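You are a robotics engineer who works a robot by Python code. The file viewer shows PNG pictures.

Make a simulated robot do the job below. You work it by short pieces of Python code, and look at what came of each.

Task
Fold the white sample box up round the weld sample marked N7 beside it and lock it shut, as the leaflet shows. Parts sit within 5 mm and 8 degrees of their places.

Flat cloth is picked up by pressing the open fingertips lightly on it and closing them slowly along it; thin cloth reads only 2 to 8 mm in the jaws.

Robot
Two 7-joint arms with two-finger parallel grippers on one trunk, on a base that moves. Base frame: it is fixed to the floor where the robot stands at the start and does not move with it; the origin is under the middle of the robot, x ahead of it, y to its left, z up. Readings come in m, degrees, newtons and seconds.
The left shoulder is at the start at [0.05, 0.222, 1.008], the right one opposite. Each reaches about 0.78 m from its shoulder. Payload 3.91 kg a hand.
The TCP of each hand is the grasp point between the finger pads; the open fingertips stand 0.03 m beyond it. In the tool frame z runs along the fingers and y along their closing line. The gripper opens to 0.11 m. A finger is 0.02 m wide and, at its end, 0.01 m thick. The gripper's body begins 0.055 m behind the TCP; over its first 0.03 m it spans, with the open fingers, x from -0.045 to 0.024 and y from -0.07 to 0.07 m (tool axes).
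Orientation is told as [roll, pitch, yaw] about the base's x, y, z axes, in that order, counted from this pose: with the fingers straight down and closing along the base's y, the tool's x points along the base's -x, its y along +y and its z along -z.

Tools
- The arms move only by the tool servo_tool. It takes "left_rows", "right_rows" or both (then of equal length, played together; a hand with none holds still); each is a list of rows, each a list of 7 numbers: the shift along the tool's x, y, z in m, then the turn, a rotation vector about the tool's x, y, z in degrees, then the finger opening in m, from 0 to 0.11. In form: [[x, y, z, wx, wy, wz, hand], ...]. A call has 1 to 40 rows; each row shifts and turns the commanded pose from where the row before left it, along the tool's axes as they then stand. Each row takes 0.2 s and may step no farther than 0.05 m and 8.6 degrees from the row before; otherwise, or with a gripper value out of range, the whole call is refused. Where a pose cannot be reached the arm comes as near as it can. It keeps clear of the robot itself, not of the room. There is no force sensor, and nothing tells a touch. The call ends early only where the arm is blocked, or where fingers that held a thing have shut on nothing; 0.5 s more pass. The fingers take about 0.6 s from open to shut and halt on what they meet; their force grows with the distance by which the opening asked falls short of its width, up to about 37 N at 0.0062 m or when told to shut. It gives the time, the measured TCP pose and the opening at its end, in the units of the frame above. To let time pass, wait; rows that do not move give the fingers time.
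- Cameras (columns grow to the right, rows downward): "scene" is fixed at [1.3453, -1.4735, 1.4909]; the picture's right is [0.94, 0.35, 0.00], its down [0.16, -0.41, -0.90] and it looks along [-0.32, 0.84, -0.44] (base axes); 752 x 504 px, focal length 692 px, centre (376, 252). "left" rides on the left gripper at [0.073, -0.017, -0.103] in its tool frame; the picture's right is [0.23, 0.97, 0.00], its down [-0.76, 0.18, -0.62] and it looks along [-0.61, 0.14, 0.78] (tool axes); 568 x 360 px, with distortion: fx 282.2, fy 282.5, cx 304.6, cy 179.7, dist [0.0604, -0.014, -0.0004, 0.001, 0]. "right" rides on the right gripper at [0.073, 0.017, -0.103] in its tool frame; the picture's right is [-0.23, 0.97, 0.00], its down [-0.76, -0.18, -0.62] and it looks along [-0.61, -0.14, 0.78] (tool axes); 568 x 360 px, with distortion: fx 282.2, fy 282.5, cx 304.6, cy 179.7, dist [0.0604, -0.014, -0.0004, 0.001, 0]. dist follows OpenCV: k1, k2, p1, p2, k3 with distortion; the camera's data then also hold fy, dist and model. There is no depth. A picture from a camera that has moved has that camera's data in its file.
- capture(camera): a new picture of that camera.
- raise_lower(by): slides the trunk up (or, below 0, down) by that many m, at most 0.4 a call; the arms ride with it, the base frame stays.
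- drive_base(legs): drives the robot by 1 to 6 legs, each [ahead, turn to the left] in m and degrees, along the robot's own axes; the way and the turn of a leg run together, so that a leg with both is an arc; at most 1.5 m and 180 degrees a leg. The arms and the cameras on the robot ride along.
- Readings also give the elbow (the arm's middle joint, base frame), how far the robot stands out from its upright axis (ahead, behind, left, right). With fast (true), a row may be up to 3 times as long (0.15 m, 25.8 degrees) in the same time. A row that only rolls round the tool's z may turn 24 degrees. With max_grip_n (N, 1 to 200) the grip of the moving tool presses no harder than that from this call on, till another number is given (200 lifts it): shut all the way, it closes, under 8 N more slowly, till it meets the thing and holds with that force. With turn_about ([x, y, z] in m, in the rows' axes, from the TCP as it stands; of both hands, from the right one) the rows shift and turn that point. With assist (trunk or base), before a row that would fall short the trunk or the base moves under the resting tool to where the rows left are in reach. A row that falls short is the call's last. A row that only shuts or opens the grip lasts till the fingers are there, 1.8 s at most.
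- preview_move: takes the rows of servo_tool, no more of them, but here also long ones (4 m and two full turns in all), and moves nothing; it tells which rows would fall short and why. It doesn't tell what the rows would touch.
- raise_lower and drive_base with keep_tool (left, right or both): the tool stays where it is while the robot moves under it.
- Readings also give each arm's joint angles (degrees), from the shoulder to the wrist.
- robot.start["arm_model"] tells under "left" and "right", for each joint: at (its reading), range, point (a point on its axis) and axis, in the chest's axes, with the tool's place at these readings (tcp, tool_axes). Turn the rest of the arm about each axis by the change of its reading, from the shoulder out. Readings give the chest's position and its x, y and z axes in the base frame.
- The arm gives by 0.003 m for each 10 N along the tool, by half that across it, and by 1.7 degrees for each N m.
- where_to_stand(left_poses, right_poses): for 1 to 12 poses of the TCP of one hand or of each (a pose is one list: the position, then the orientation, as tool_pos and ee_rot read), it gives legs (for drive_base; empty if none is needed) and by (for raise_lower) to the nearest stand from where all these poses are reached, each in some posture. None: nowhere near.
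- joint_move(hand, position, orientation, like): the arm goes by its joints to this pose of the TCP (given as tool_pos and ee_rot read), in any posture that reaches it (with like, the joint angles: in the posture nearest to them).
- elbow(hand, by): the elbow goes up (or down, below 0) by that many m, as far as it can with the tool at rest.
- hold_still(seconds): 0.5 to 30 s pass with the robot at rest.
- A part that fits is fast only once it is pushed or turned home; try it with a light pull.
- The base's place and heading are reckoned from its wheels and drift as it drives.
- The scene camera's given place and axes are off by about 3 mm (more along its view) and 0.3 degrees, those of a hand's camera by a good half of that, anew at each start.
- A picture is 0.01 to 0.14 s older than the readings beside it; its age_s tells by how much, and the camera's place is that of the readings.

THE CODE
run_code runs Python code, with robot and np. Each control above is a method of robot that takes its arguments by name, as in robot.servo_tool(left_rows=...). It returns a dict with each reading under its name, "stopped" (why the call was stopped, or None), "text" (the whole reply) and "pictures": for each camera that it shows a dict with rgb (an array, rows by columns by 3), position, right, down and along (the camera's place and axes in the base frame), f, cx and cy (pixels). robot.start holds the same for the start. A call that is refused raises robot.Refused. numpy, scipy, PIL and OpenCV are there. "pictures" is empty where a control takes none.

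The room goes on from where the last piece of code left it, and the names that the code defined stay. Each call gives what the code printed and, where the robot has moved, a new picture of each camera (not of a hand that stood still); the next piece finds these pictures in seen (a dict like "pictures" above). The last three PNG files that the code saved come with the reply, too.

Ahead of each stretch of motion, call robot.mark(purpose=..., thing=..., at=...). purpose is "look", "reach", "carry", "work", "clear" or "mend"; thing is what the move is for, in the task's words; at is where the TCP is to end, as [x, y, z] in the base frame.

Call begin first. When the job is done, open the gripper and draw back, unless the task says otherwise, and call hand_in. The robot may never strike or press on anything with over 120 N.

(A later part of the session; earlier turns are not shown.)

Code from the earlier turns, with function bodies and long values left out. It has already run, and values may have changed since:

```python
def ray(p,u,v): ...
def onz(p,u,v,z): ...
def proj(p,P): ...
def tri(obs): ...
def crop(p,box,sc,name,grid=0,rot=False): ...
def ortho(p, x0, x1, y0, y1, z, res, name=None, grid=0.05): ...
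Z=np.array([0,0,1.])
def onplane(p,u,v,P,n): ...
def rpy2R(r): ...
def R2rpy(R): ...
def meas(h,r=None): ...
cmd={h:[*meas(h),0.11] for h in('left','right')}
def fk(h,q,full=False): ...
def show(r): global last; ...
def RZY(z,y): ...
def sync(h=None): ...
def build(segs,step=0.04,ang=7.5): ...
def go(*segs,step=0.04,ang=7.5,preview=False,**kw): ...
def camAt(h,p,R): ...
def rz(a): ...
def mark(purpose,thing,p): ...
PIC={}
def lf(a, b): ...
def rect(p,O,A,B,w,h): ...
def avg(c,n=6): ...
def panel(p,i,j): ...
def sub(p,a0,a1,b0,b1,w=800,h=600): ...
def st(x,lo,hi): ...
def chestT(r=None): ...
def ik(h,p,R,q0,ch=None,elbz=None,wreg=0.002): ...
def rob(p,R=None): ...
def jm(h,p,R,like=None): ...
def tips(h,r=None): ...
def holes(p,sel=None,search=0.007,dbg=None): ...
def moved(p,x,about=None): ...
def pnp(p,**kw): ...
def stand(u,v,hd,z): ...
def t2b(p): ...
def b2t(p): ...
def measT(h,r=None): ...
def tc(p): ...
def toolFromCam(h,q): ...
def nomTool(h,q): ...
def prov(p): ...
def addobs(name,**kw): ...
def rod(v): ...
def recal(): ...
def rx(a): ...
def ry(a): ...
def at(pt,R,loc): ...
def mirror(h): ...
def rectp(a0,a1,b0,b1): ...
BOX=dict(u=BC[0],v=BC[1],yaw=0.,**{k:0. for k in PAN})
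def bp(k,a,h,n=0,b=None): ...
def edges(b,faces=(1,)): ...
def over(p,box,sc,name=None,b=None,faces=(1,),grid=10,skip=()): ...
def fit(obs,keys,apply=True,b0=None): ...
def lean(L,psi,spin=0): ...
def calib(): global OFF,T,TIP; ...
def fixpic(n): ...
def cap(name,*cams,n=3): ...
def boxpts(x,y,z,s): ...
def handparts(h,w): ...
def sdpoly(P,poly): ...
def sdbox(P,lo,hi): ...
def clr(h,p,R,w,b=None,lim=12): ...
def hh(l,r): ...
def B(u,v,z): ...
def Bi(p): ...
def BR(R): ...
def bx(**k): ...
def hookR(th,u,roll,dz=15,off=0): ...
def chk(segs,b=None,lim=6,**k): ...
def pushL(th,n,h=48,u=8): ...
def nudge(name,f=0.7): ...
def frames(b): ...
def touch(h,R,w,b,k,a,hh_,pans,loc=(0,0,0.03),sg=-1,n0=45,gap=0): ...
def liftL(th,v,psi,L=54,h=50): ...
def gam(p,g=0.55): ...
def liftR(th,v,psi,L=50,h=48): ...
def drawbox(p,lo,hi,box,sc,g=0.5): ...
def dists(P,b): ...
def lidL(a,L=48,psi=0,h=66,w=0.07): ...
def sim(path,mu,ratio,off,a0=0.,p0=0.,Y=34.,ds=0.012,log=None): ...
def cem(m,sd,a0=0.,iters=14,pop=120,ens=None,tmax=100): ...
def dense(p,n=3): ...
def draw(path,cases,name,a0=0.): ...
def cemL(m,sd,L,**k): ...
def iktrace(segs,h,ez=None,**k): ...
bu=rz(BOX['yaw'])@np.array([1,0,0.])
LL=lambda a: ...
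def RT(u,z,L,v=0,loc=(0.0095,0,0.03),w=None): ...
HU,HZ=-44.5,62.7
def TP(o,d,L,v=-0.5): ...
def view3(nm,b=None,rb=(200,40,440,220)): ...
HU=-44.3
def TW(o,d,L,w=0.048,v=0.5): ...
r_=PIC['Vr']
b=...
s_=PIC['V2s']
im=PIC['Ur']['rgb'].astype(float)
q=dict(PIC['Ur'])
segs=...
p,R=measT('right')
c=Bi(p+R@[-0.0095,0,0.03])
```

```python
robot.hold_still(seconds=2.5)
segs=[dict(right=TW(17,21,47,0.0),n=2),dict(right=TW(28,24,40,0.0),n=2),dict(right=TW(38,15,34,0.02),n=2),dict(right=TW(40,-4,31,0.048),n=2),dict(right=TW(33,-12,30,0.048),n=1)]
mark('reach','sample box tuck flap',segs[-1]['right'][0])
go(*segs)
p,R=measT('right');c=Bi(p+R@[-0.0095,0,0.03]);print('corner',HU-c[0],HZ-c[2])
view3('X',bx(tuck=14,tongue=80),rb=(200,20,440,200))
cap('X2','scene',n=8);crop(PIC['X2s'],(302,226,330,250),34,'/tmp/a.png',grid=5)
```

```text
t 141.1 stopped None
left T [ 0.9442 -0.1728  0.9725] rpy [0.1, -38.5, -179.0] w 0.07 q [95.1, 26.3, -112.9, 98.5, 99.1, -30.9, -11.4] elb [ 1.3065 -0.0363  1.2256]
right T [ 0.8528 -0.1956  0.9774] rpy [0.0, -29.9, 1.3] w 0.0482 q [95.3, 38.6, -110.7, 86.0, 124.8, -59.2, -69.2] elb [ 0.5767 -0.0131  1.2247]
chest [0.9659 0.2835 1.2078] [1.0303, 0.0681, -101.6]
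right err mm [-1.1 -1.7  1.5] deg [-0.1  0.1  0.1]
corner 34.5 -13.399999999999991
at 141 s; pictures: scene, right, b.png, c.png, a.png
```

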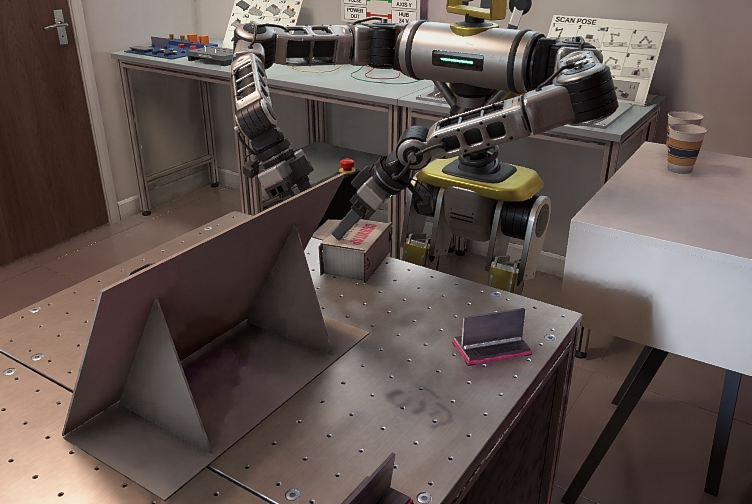

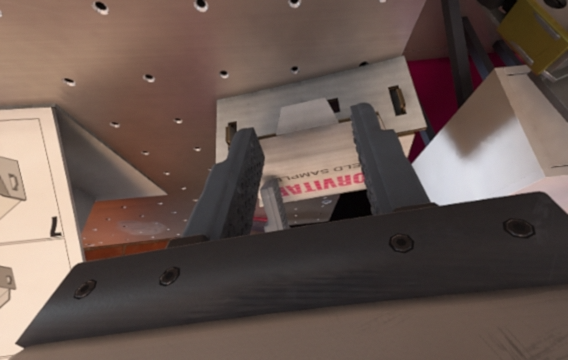

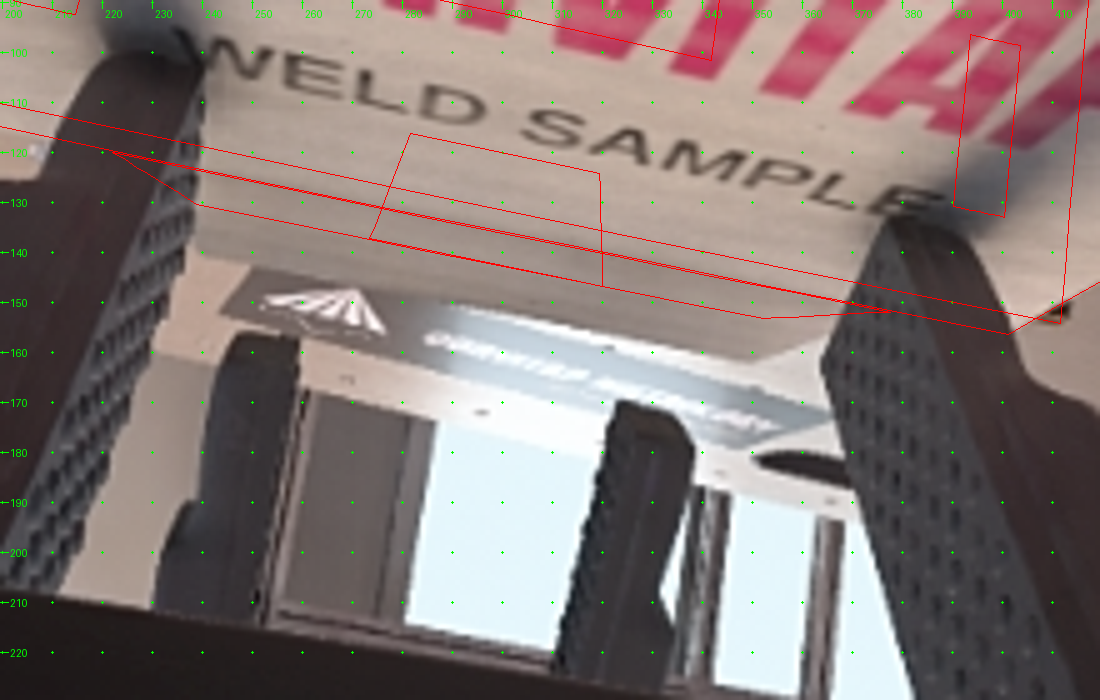

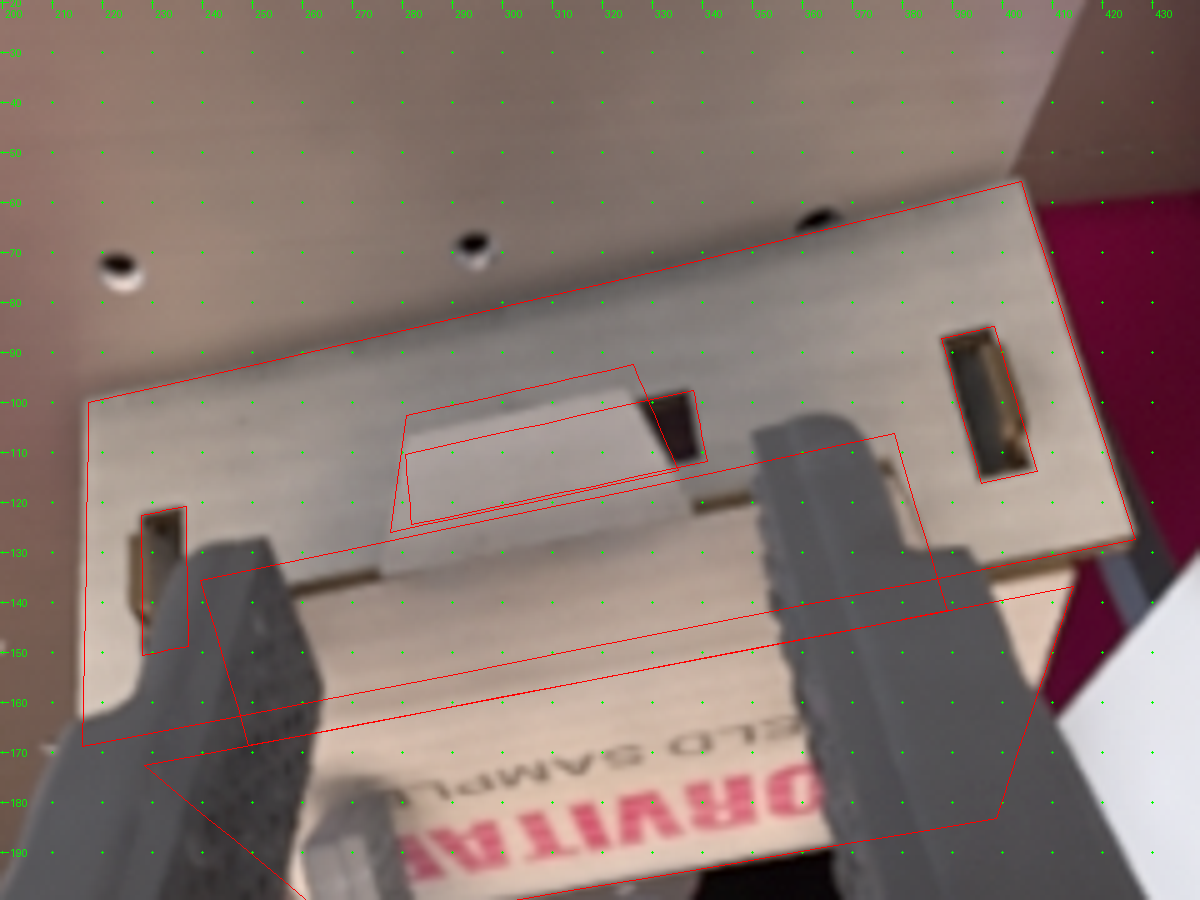

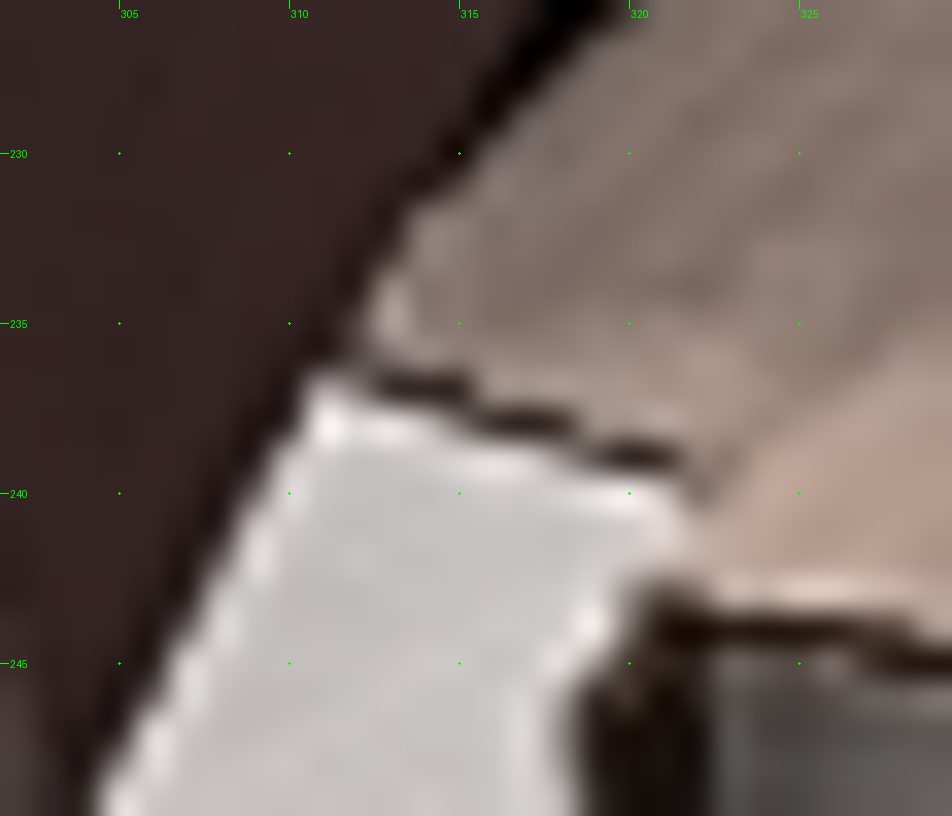

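```python
r_=PIC['Xr']
ob=[(r_,'front',55.2,23.3,-1.3,387.7,87.3),(r_,'front',55.2,47.3,-1.3,395.6,116),(r_,'front',-55.2,23.3,-1.3,236.3,121),(r_,'front',21.2,22.5,-1.3,337.4,97.8),(r_,'front',71,60,-1.3,426.3,127.3)]
b=fit(ob,['u','v','z'],apply=False)
b=fit([(r_,'tuck',-40,31.5,-1.3,378.5,114),(r_,'tuck',17.3,31.5,-1.3,275.5,135.5),(r_,'tuck',-17.3,31.5,-1.3,338.5,122.3)],['tuck'],apply=False,b0=b)
for f in (60,70,75,80,85,90,95):
    bb={**b,'tongue':f,'e_tongue':0};A=proj(r_,bp('tongue',13,16.5,-1.3,bb))[0];C=proj(r_,bp('tongue',-13,16.5,-1.3,bb))[0];print(f,A.round(1),C.round(1),np.linalg.norm(A-C).round(1),'radius',round(np.linalg.norm(bp('tongue',0,16.5,-1.3,bb)-bp('lid',0,88,0,bb))*1000,1))
im=r_['rgb'].astype(float);q=dict(r_);q['rgb']=np.clip((im-80)*2.5,0,255).astype(np.uint8)
crop(q,(260,80,390,150),9,'/tmp/a.png',grid=10)
def arc(a,s=22.5,n=1.3):
    a=np.radians(a);return s*np.cos(a)+n*np.sin(a),s*np.sin(a)-n*np.cos(a)
for a in (30,45,55,60,65,70,80,88):
    bb=bx(tuck=a,tongue=76,e_tongue=0,e_tuck=0);print(a,np.round(arc(a),1),Bi(bp('tongue',0,16.5,-1.3,bb)),clr('right',*TW(*arc(a),30),bb,5),hh(cmd['left'],TW(*arc(a),30)))
```

```text
{'u': 0.9517, 'v': -0.1716, 'z': 0.0002} res [-0.2 -0.  -0.2  0.2 -0.1 -0.2  0.4 -0.2  0.1  0.2]
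{'tuck': 4.0} res [-0.4  0.1  2.  -0.3 -1.7  0.5]
60 [278.4 102.7] [323.5  92.5] 46.2 radius 43.0
70 [279.5 103.6] [323.8  93.6] 45.4 radius 41.2
75 [280.1 104.4] [324.   94.5] 45.0 radius 40.1
80 [280.8 105.3] [324.3  95.6] 44.6 radius 39.0
85 [281.4 106.5] [324.5  96.8] 44.2 radius 37.9
90 [282.  107.8] [324.9  98.2] 43.9 radius 36.7
95 [282.7 109.3] [325.2  99.8] 43.5 radius 35.4
30 [20.1 10.1] [-67.9  -0.   30.8] {'f+:tuck': 0.2, 'f-:tuck': 0.2} 35.6
45 [16.8 15. ] [-58.9   0.   25.6] {'f+:tuck': 0.3, 'f-:tuck': 0.3} 35.0
55 [14.  17.7] [-52.2   0.   23.6] {'f+:tuck': 0.3, 'f-:tuck': 0.3} 33.9
60 [12.4 18.8] [-48.8  -0.   23. ] {'f+:tuck': 0.3, 'f-:tuck': 0.3} 33.1
65 [10.7 19.8] [-45.3  -0.   22.7] {'f+:tuck': 0.4, 'f-:tuck': 0.4} 32.1
70 [ 8.9 20.7] [-41.8   0.   22.7] {'f+:tuck': 0.4, 'f-:tuck': 0.4} 31.0
80 [ 5.2 21.9] [-34.9   0.   23.7] {'f+:front': 4.0, 'f+:tuck': 0.4, 'f-:front': 4.0, 'f-:tuck': 0.4} 28.4
88 [ 2.1 22.4] [-29.6  -0.   25.3] {'f+:front': 0.9, 'f+:tuck': 0.4, 'f-:front': 0.9, 'f-:tuck': 0.4} 26.0
at 141 s; pictures: a.png
```

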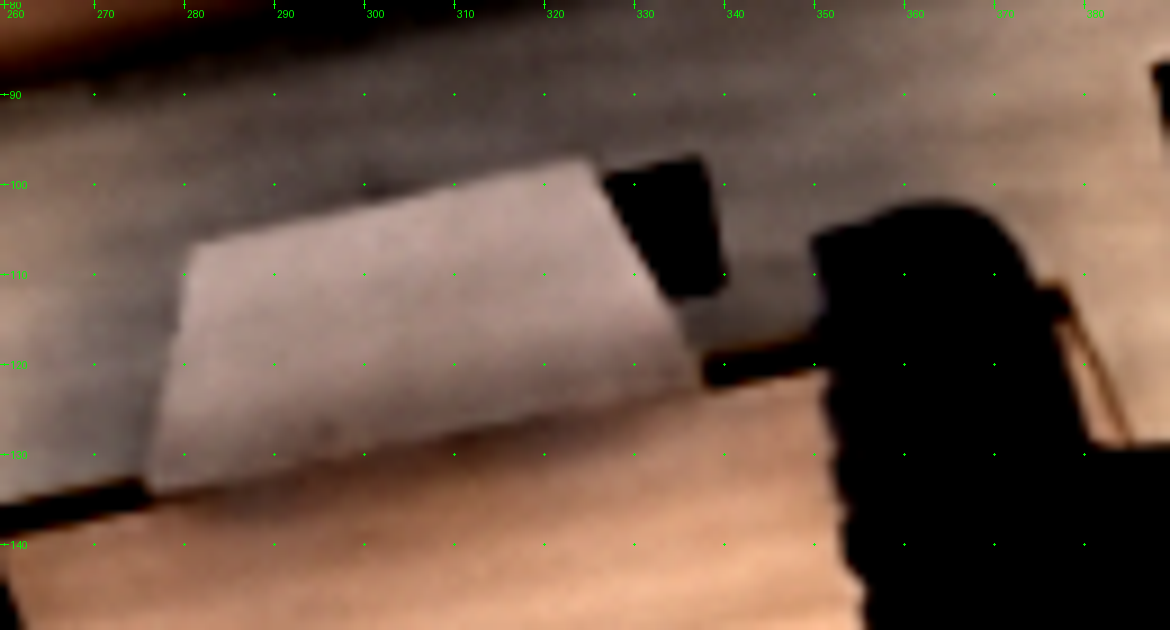

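```python
BOX.update(tongue=85,e_tongue=0,e_tuck=0)
def TA(a,lag=1.5,L=30,s=22.0):
    o,d=arc(a,s);return TW(o-lag,d+0.5,L,v=1.5)
segs=[dict(right=TW(23,-9,30,v=1.5),n=1)]+[dict(right=TA(a),n=1) for a in (6,20,34,47,58,66)]
mark('work','sample box tuck flap',segs[-1]['right'][0])
go(*segs)
p,R=measT('right');c=Bi(p+R@[-0.0095,0,0.03]);print('corner',HU-c[0],HZ-c[2])
view3('Y',bx(tuck=63),rb=(200,40,440,220))
```

```text
t 142.8 stopped None
left T [ 0.9441 -0.1728  0.9725] rpy [0.1, -38.5, -179.0] w 0.07 q [95.1, 26.3, -112.8, 98.5, 99.2, -31.0, -11.5] elb [ 1.3065 -0.0363  1.2256]
right T [ 0.8757 -0.1895  0.9458] rpy [0.0, -29.9, 1.3] w 0.0478 q [91.4, 35.6, -110.7, 85.6, 122.1, -55.1, -67.3] elb [ 0.5879 -0.02    1.2075]
chest [0.9657 0.2837 1.2078] [1.0303, 0.0681, -101.6]
right err mm [-1.8 -2.2  1.9] deg [-0.1  0.1  0.1]
corner 10.900000000000006 18.200000000000003
at 143 s; pictures: scene, right, a.png, b.png, c.png
```

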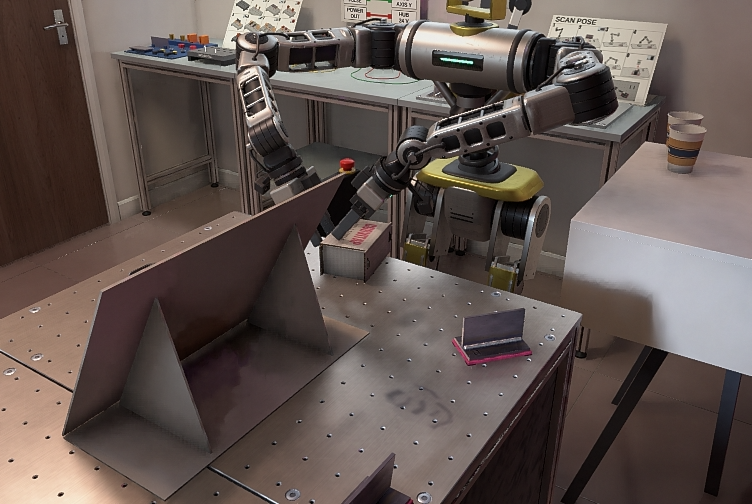

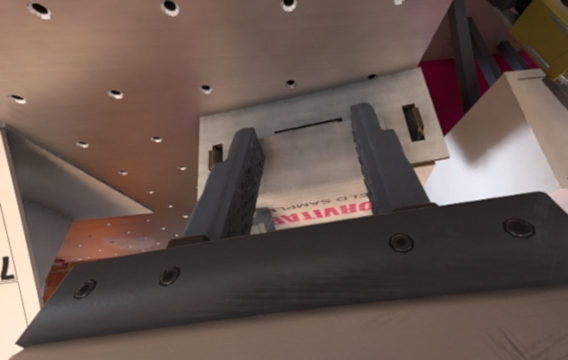

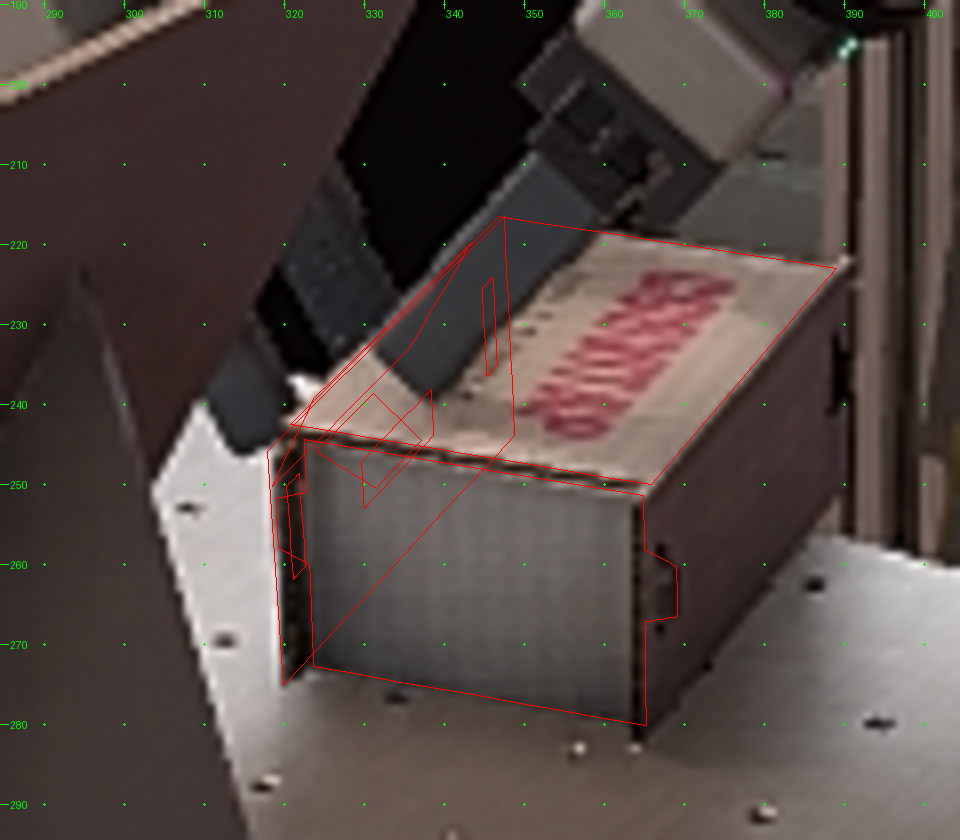

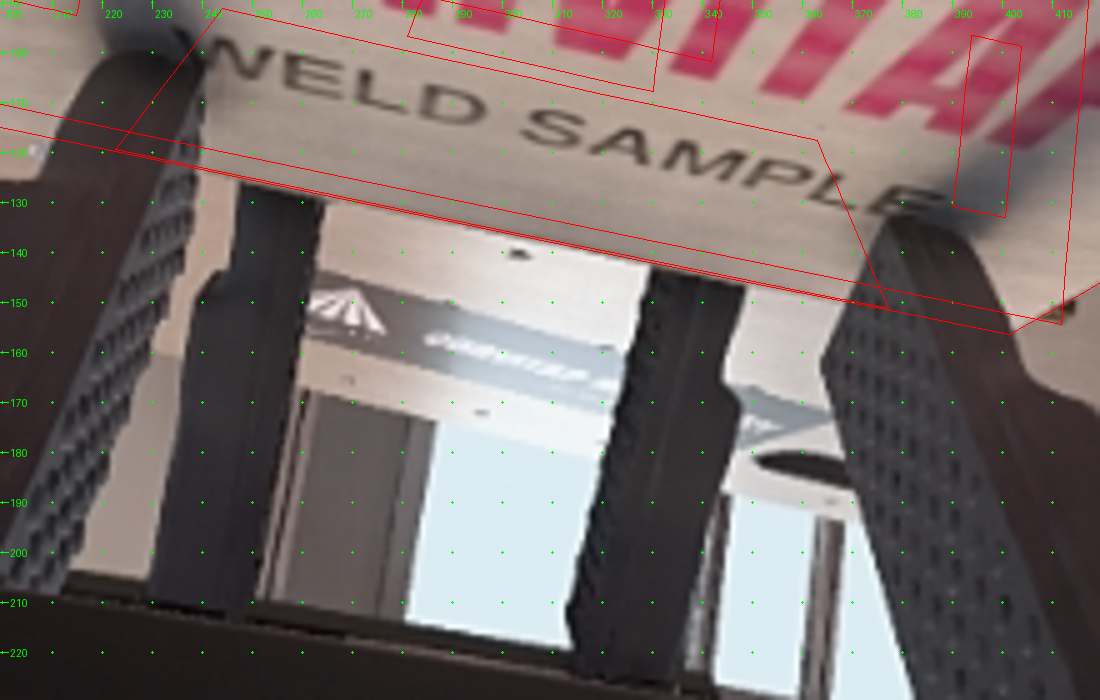

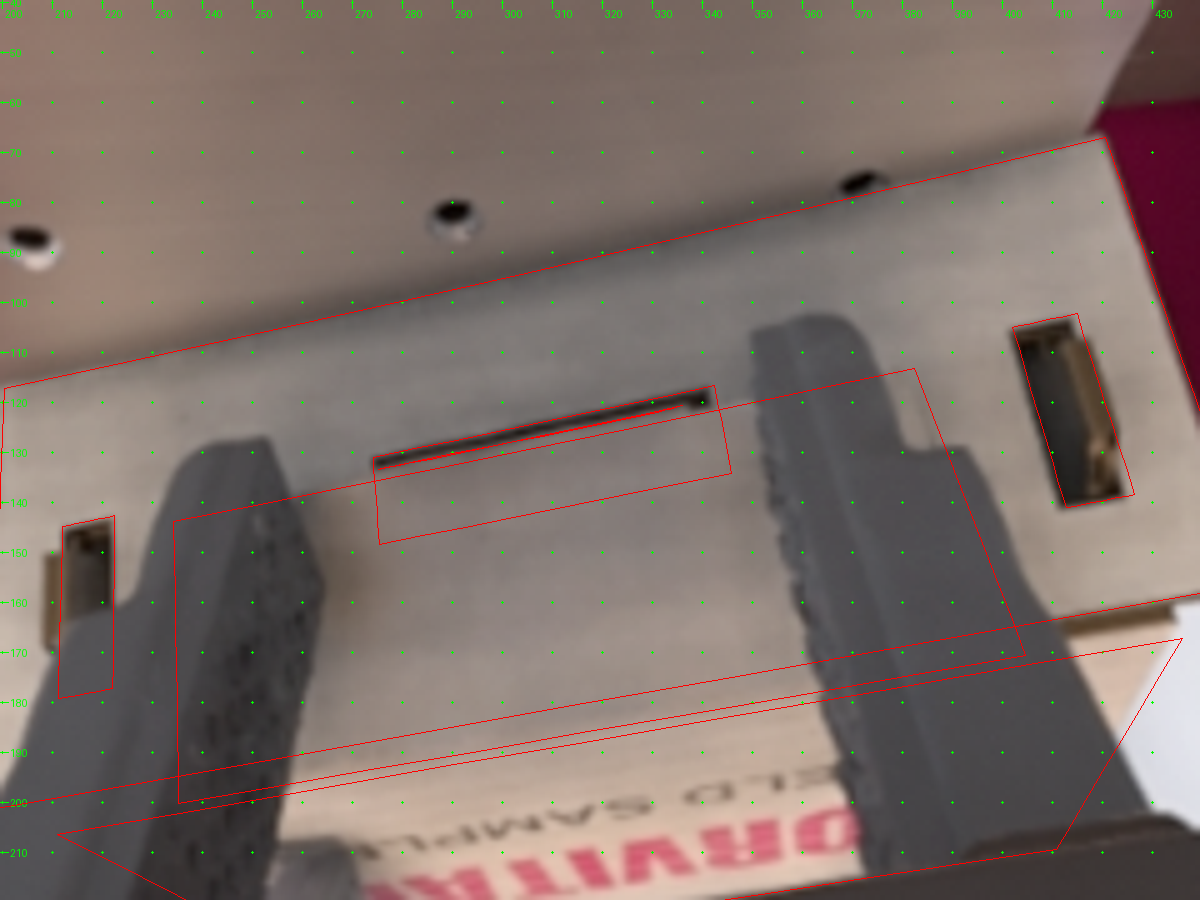

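```python
segs=[dict(right=TW(4.5,23,30,v=2),n=1),dict(right=TW(1.5,24.5,30,v=2),n=1),dict(right=TW(-0.8,25,30,v=2),n=2)]
mark('work','sample box tuck flap and lock tongue',segs[-1]['right'][0])
go(*segs)
p,R=measT('right');c=Bi(p+R@[-0.0095,0,0.03]);print('corner',HU-c[0],HZ-c[2])
view3('Z',bx(tuck=86),rb=(200,40,440,220))
crop(PIC['Zr'],(190,60,450,230),4.5,'/tmp/b.png')
```

```text
t 144.0 stopped None
left T [ 0.9441 -0.1728  0.9725] rpy [0.1, -38.5, -179.0] w 0.07 q [95.1, 26.4, -112.9, 98.5, 99.2, -31.0, -11.4] elb [ 1.3065 -0.0363  1.2256]
right T [ 0.8819 -0.1859  0.9386] rpy [0.1, -29.6, 1.1] w 0.0482 q [90.9, 34.5, -111.0, 85.9, 121.1, -54.1, -65.9] elb [ 0.5945 -0.0223  1.2025]
chest [0.9664 0.285  1.2074] [1.0302, 0.0681, -101.6]
right err mm [-4.6 -1.3 -0.3] deg [-0.   0.4 -0.1]
corner 4.200000000000003 25.5
at 144 s; pictures: scene, right, a.png, c.png, b.png
```

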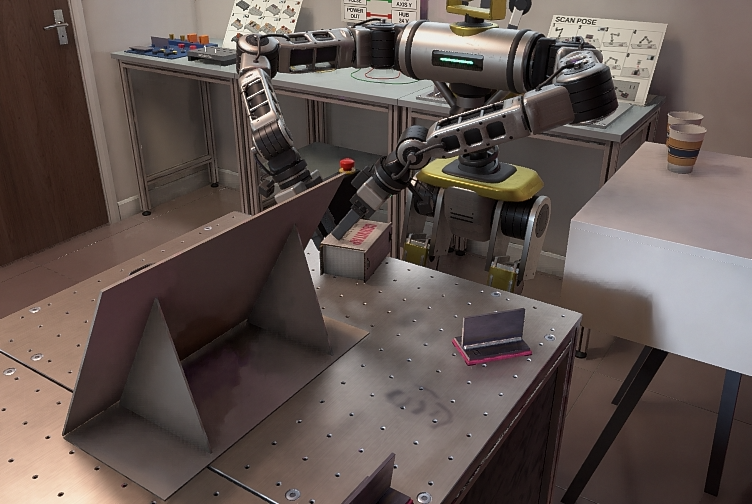

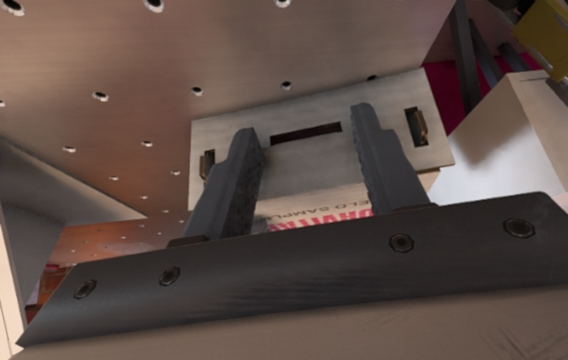

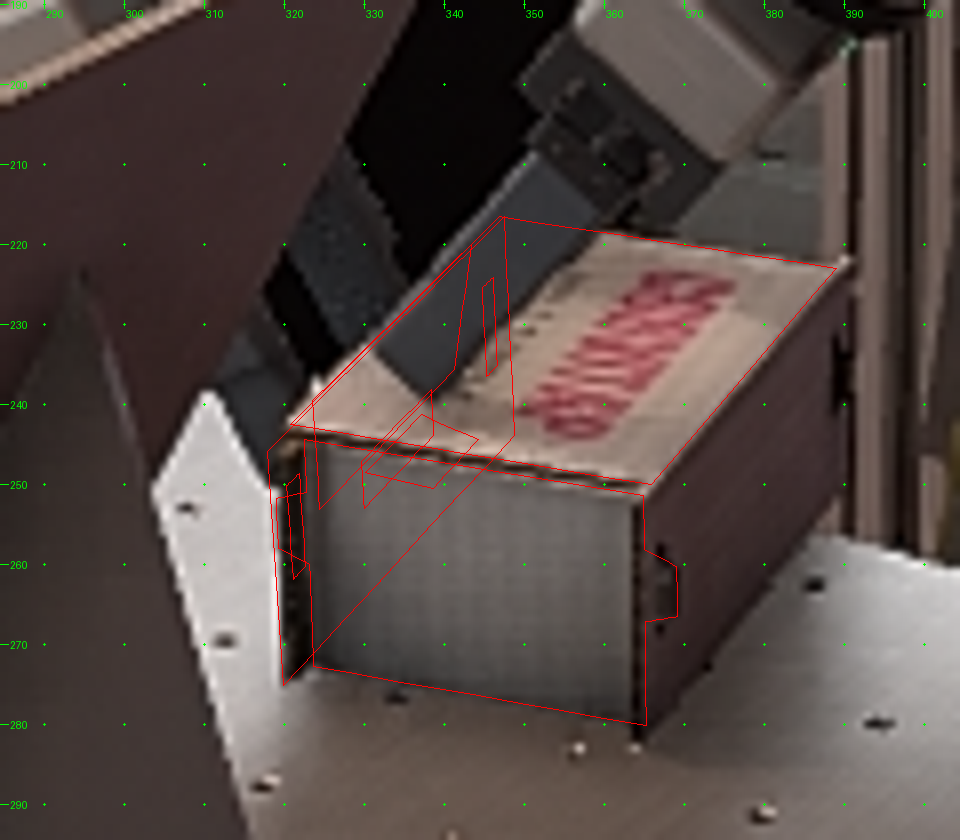

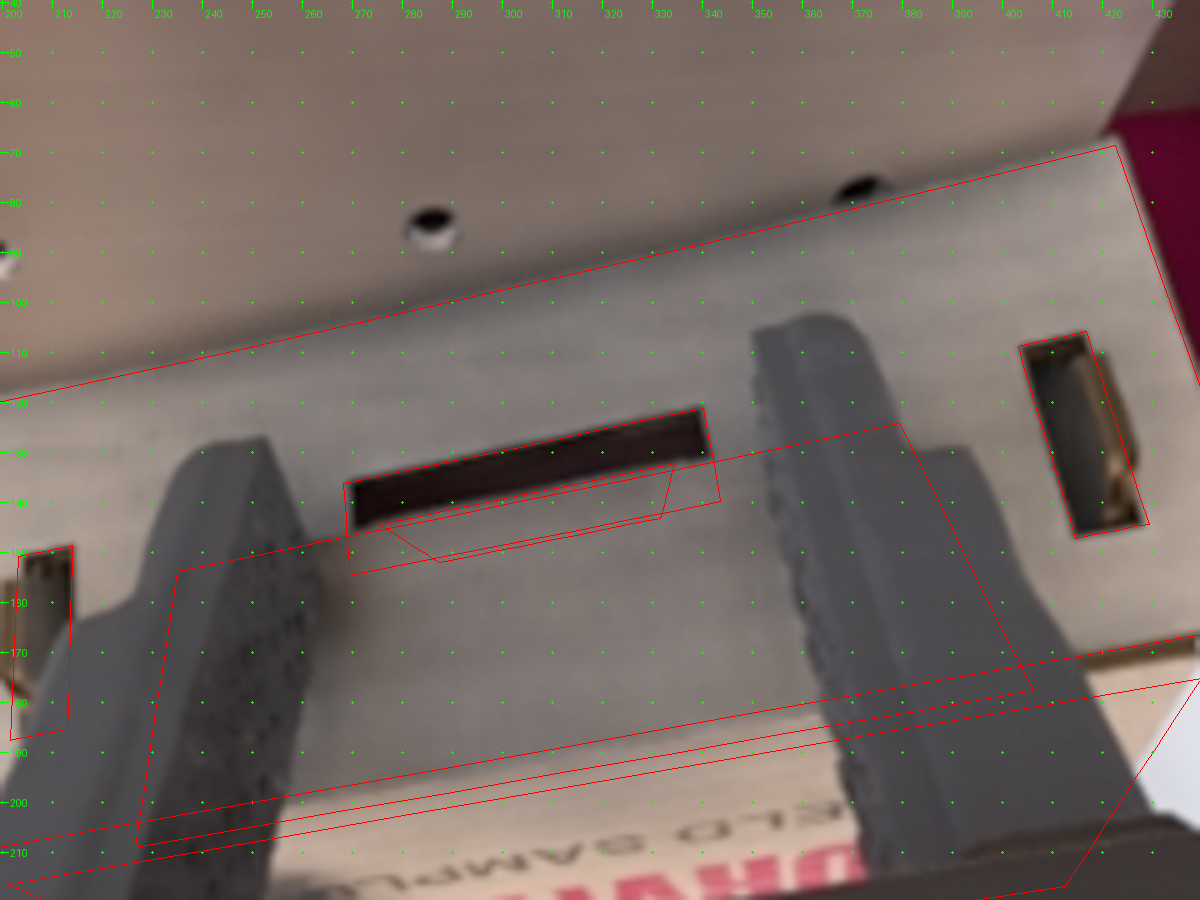

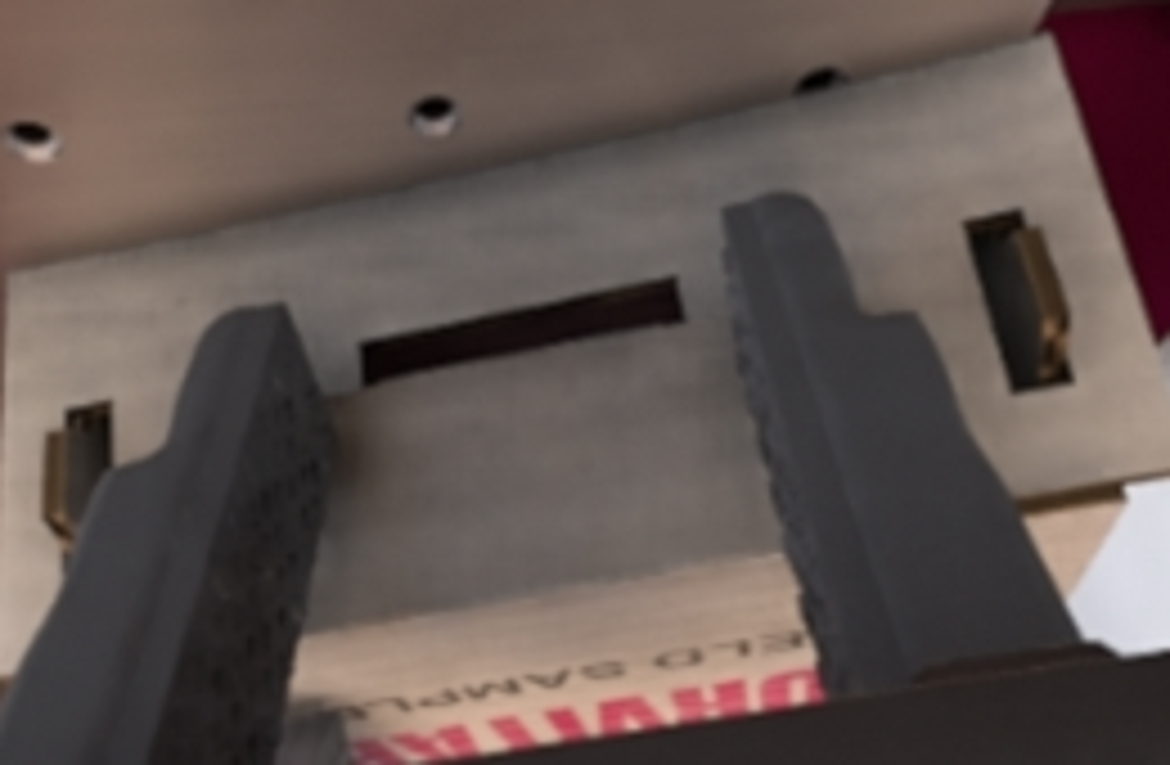

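```python
go(dict(right=TW(-2.3,25,30,v=2),n=2),dict(right=(None,None,None),n=5))
p,R=measT('right');c=Bi(p+R@[-0.0095,0,0.03]);print('corner',HU-c[0],HZ-c[2])
cap('Z1','right')
segs=[dict(right=TW(4,24.5,30,v=1),n=2),dict(right=TW(14,22,30,0.06,v=1),n=2)]
mark('clear','sample box tuck flap',segs[-1]['right'][0])
go(*segs)
p,R=measT('right');c=Bi(p+R@[-0.0095,0,0.03]);print('corner',HU-c[0],HZ-c[2])
view3('Z2',bx(tuck=86),rb=(200,40,440,220))
crop(PIC['Z2r'],(190,50,450,220),4.5,'/tmp/b.png')
```

```text
t 145.4 stopped None
left T [ 0.9441 -0.1728  0.9725] rpy [0.1, -38.2, -179.0] w 0.07 q [95.1, 26.4, -112.9, 98.6, 99.2, -31.0, -11.4] elb [ 1.3065 -0.0363  1.2256]
right T [ 0.8823 -0.1861  0.9381] rpy [0.2, -29.5, 1.1] w 0.0482 q [90.8, 34.4, -111.1, 85.9, 120.9, -54.0, -65.8] elb [ 0.5945 -0.0223  1.2025]
chest [0.9664 0.285  1.2074] [1.0303, 0.0681, -101.6]
right err mm [-5.6 -1.8 -0.8] deg [ 0.   0.6 -0. ]
corner 3.8000000000000043 26.1
t 146.7 stopped None
left T [ 0.9442 -0.1727  0.9725] rpy [0.1, -38.5, -179.0] w 0.07 q [95.1, 26.3, -112.8, 98.5, 99.1, -30.9, -11.4] elb [ 1.3065 -0.0363  1.2256]
right T [ 0.8723 -0.1914  0.9439] rpy [-0.4, -30.2, 1.3] w 0.0598 q [90.4, 36.1, -109.9, 85.1, 121.7, -55.2, -68.1] elb [ 0.588  -0.0198  1.2016]
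chest [0.9672 0.2858 1.2074] [1.0303, 0.0681, -101.6]
right err mm [-0.  -2.4  2. ] deg [-0.3 -0.2 -0.1]
corner 14.5 20.0
at 147 s; pictures: scene, right, a.png, c.png, b.png
```

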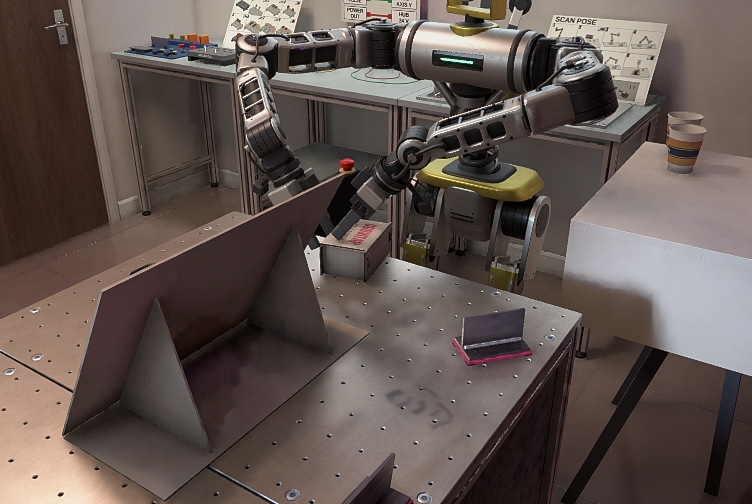

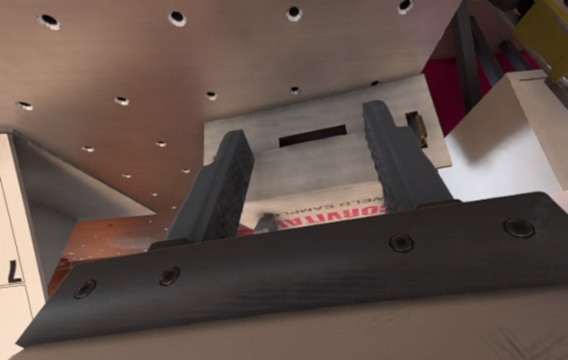

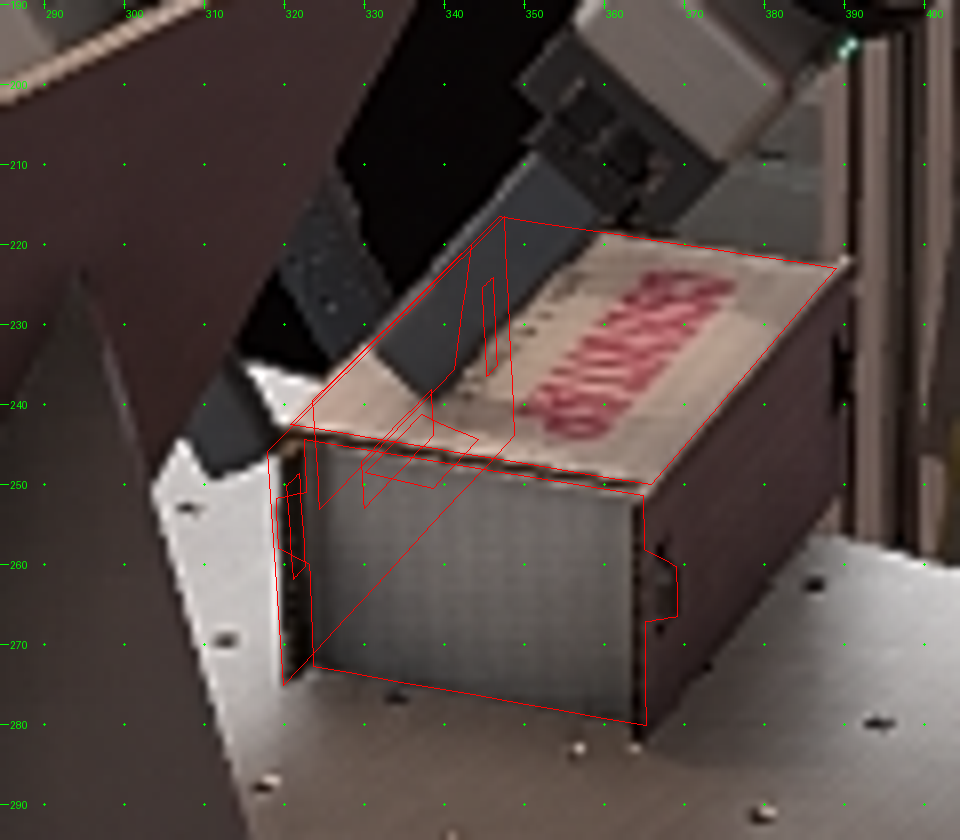

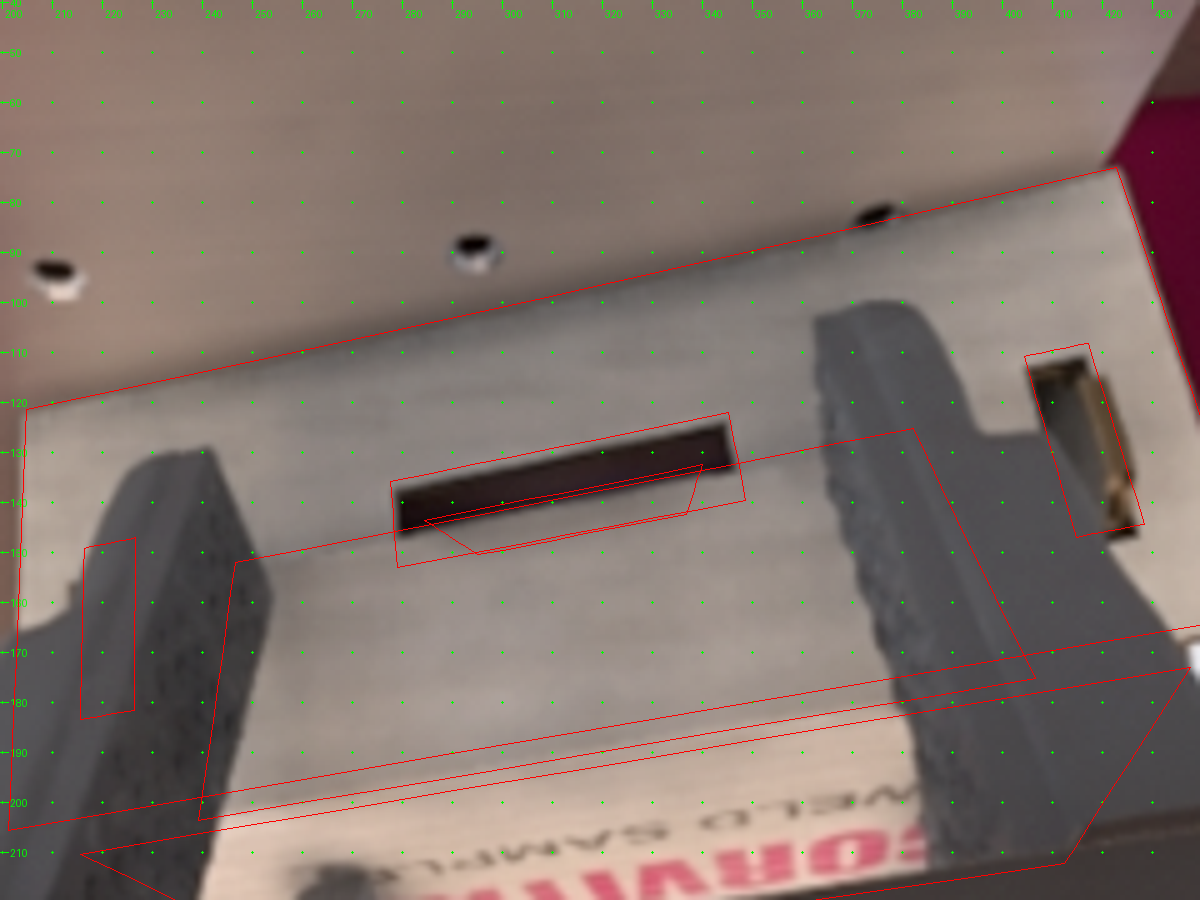

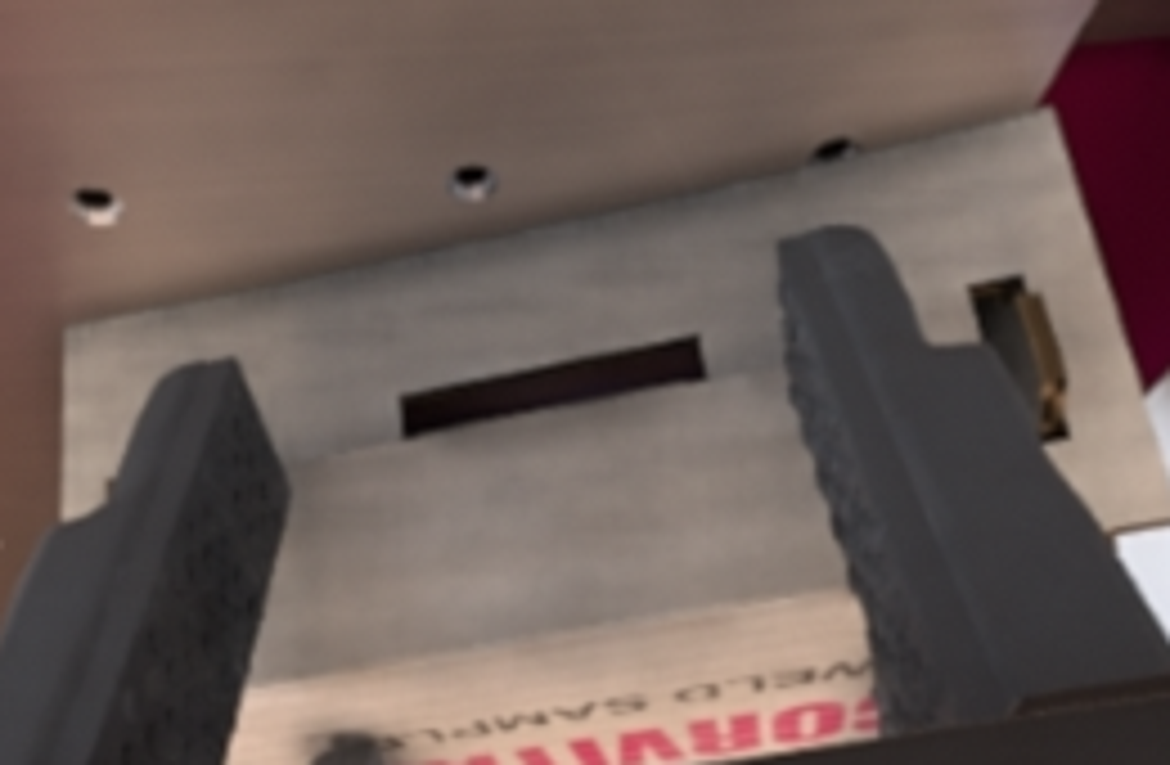

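```python
pl=cmd['left'][0]
segs=[dict(left=(pl+0.008*Z,None,None),right=TW(18,17,30,0.075,v=1),n=2),dict(left=(pl+0.026*Z+0.008*bu,None,None),right=TW(32,6,30,0.10,v=1),n=2)]
mark('clear','sample box lid',segs[-1]['left'][0])
go(*segs)
BOX.update(tuck=88,front=90)
view3('Z3',BOX,rb=(190,30,440,210))
crop(PIC['Z3r'],(190,30,450,210),4.5,'/tmp/b.png')
```

```text
t 148.2 stopped None
left T [ 0.9521 -0.1698  0.9955] rpy [0.0, -38.1, -178.7] w 0.07 q [97.2, 28.4, -111.4, 100.9, 100.5, -33.6, -11.3] elb [ 1.3129 -0.0336  1.2368]
right T [ 0.8548 -0.1953  0.9581] rpy [-0.4, -30.2, 1.3] w 0.0996 q [92.3, 38.5, -110.1, 85.4, 123.2, -57.4, -70.0] elb [ 0.5766 -0.0147  1.212 ]
chest [0.9662 0.2838 1.2105] [1.0303, 0.0681, -101.6]
right err mm [ 0.  -2.1  0.2] deg [-0.3 -0.2 -0.1]
left err mm [0.  0.7 1.7] deg [-0.1  0.1  0.1]
at 148 s; pictures: scene, right, left, a.png, c.png, b.png
```

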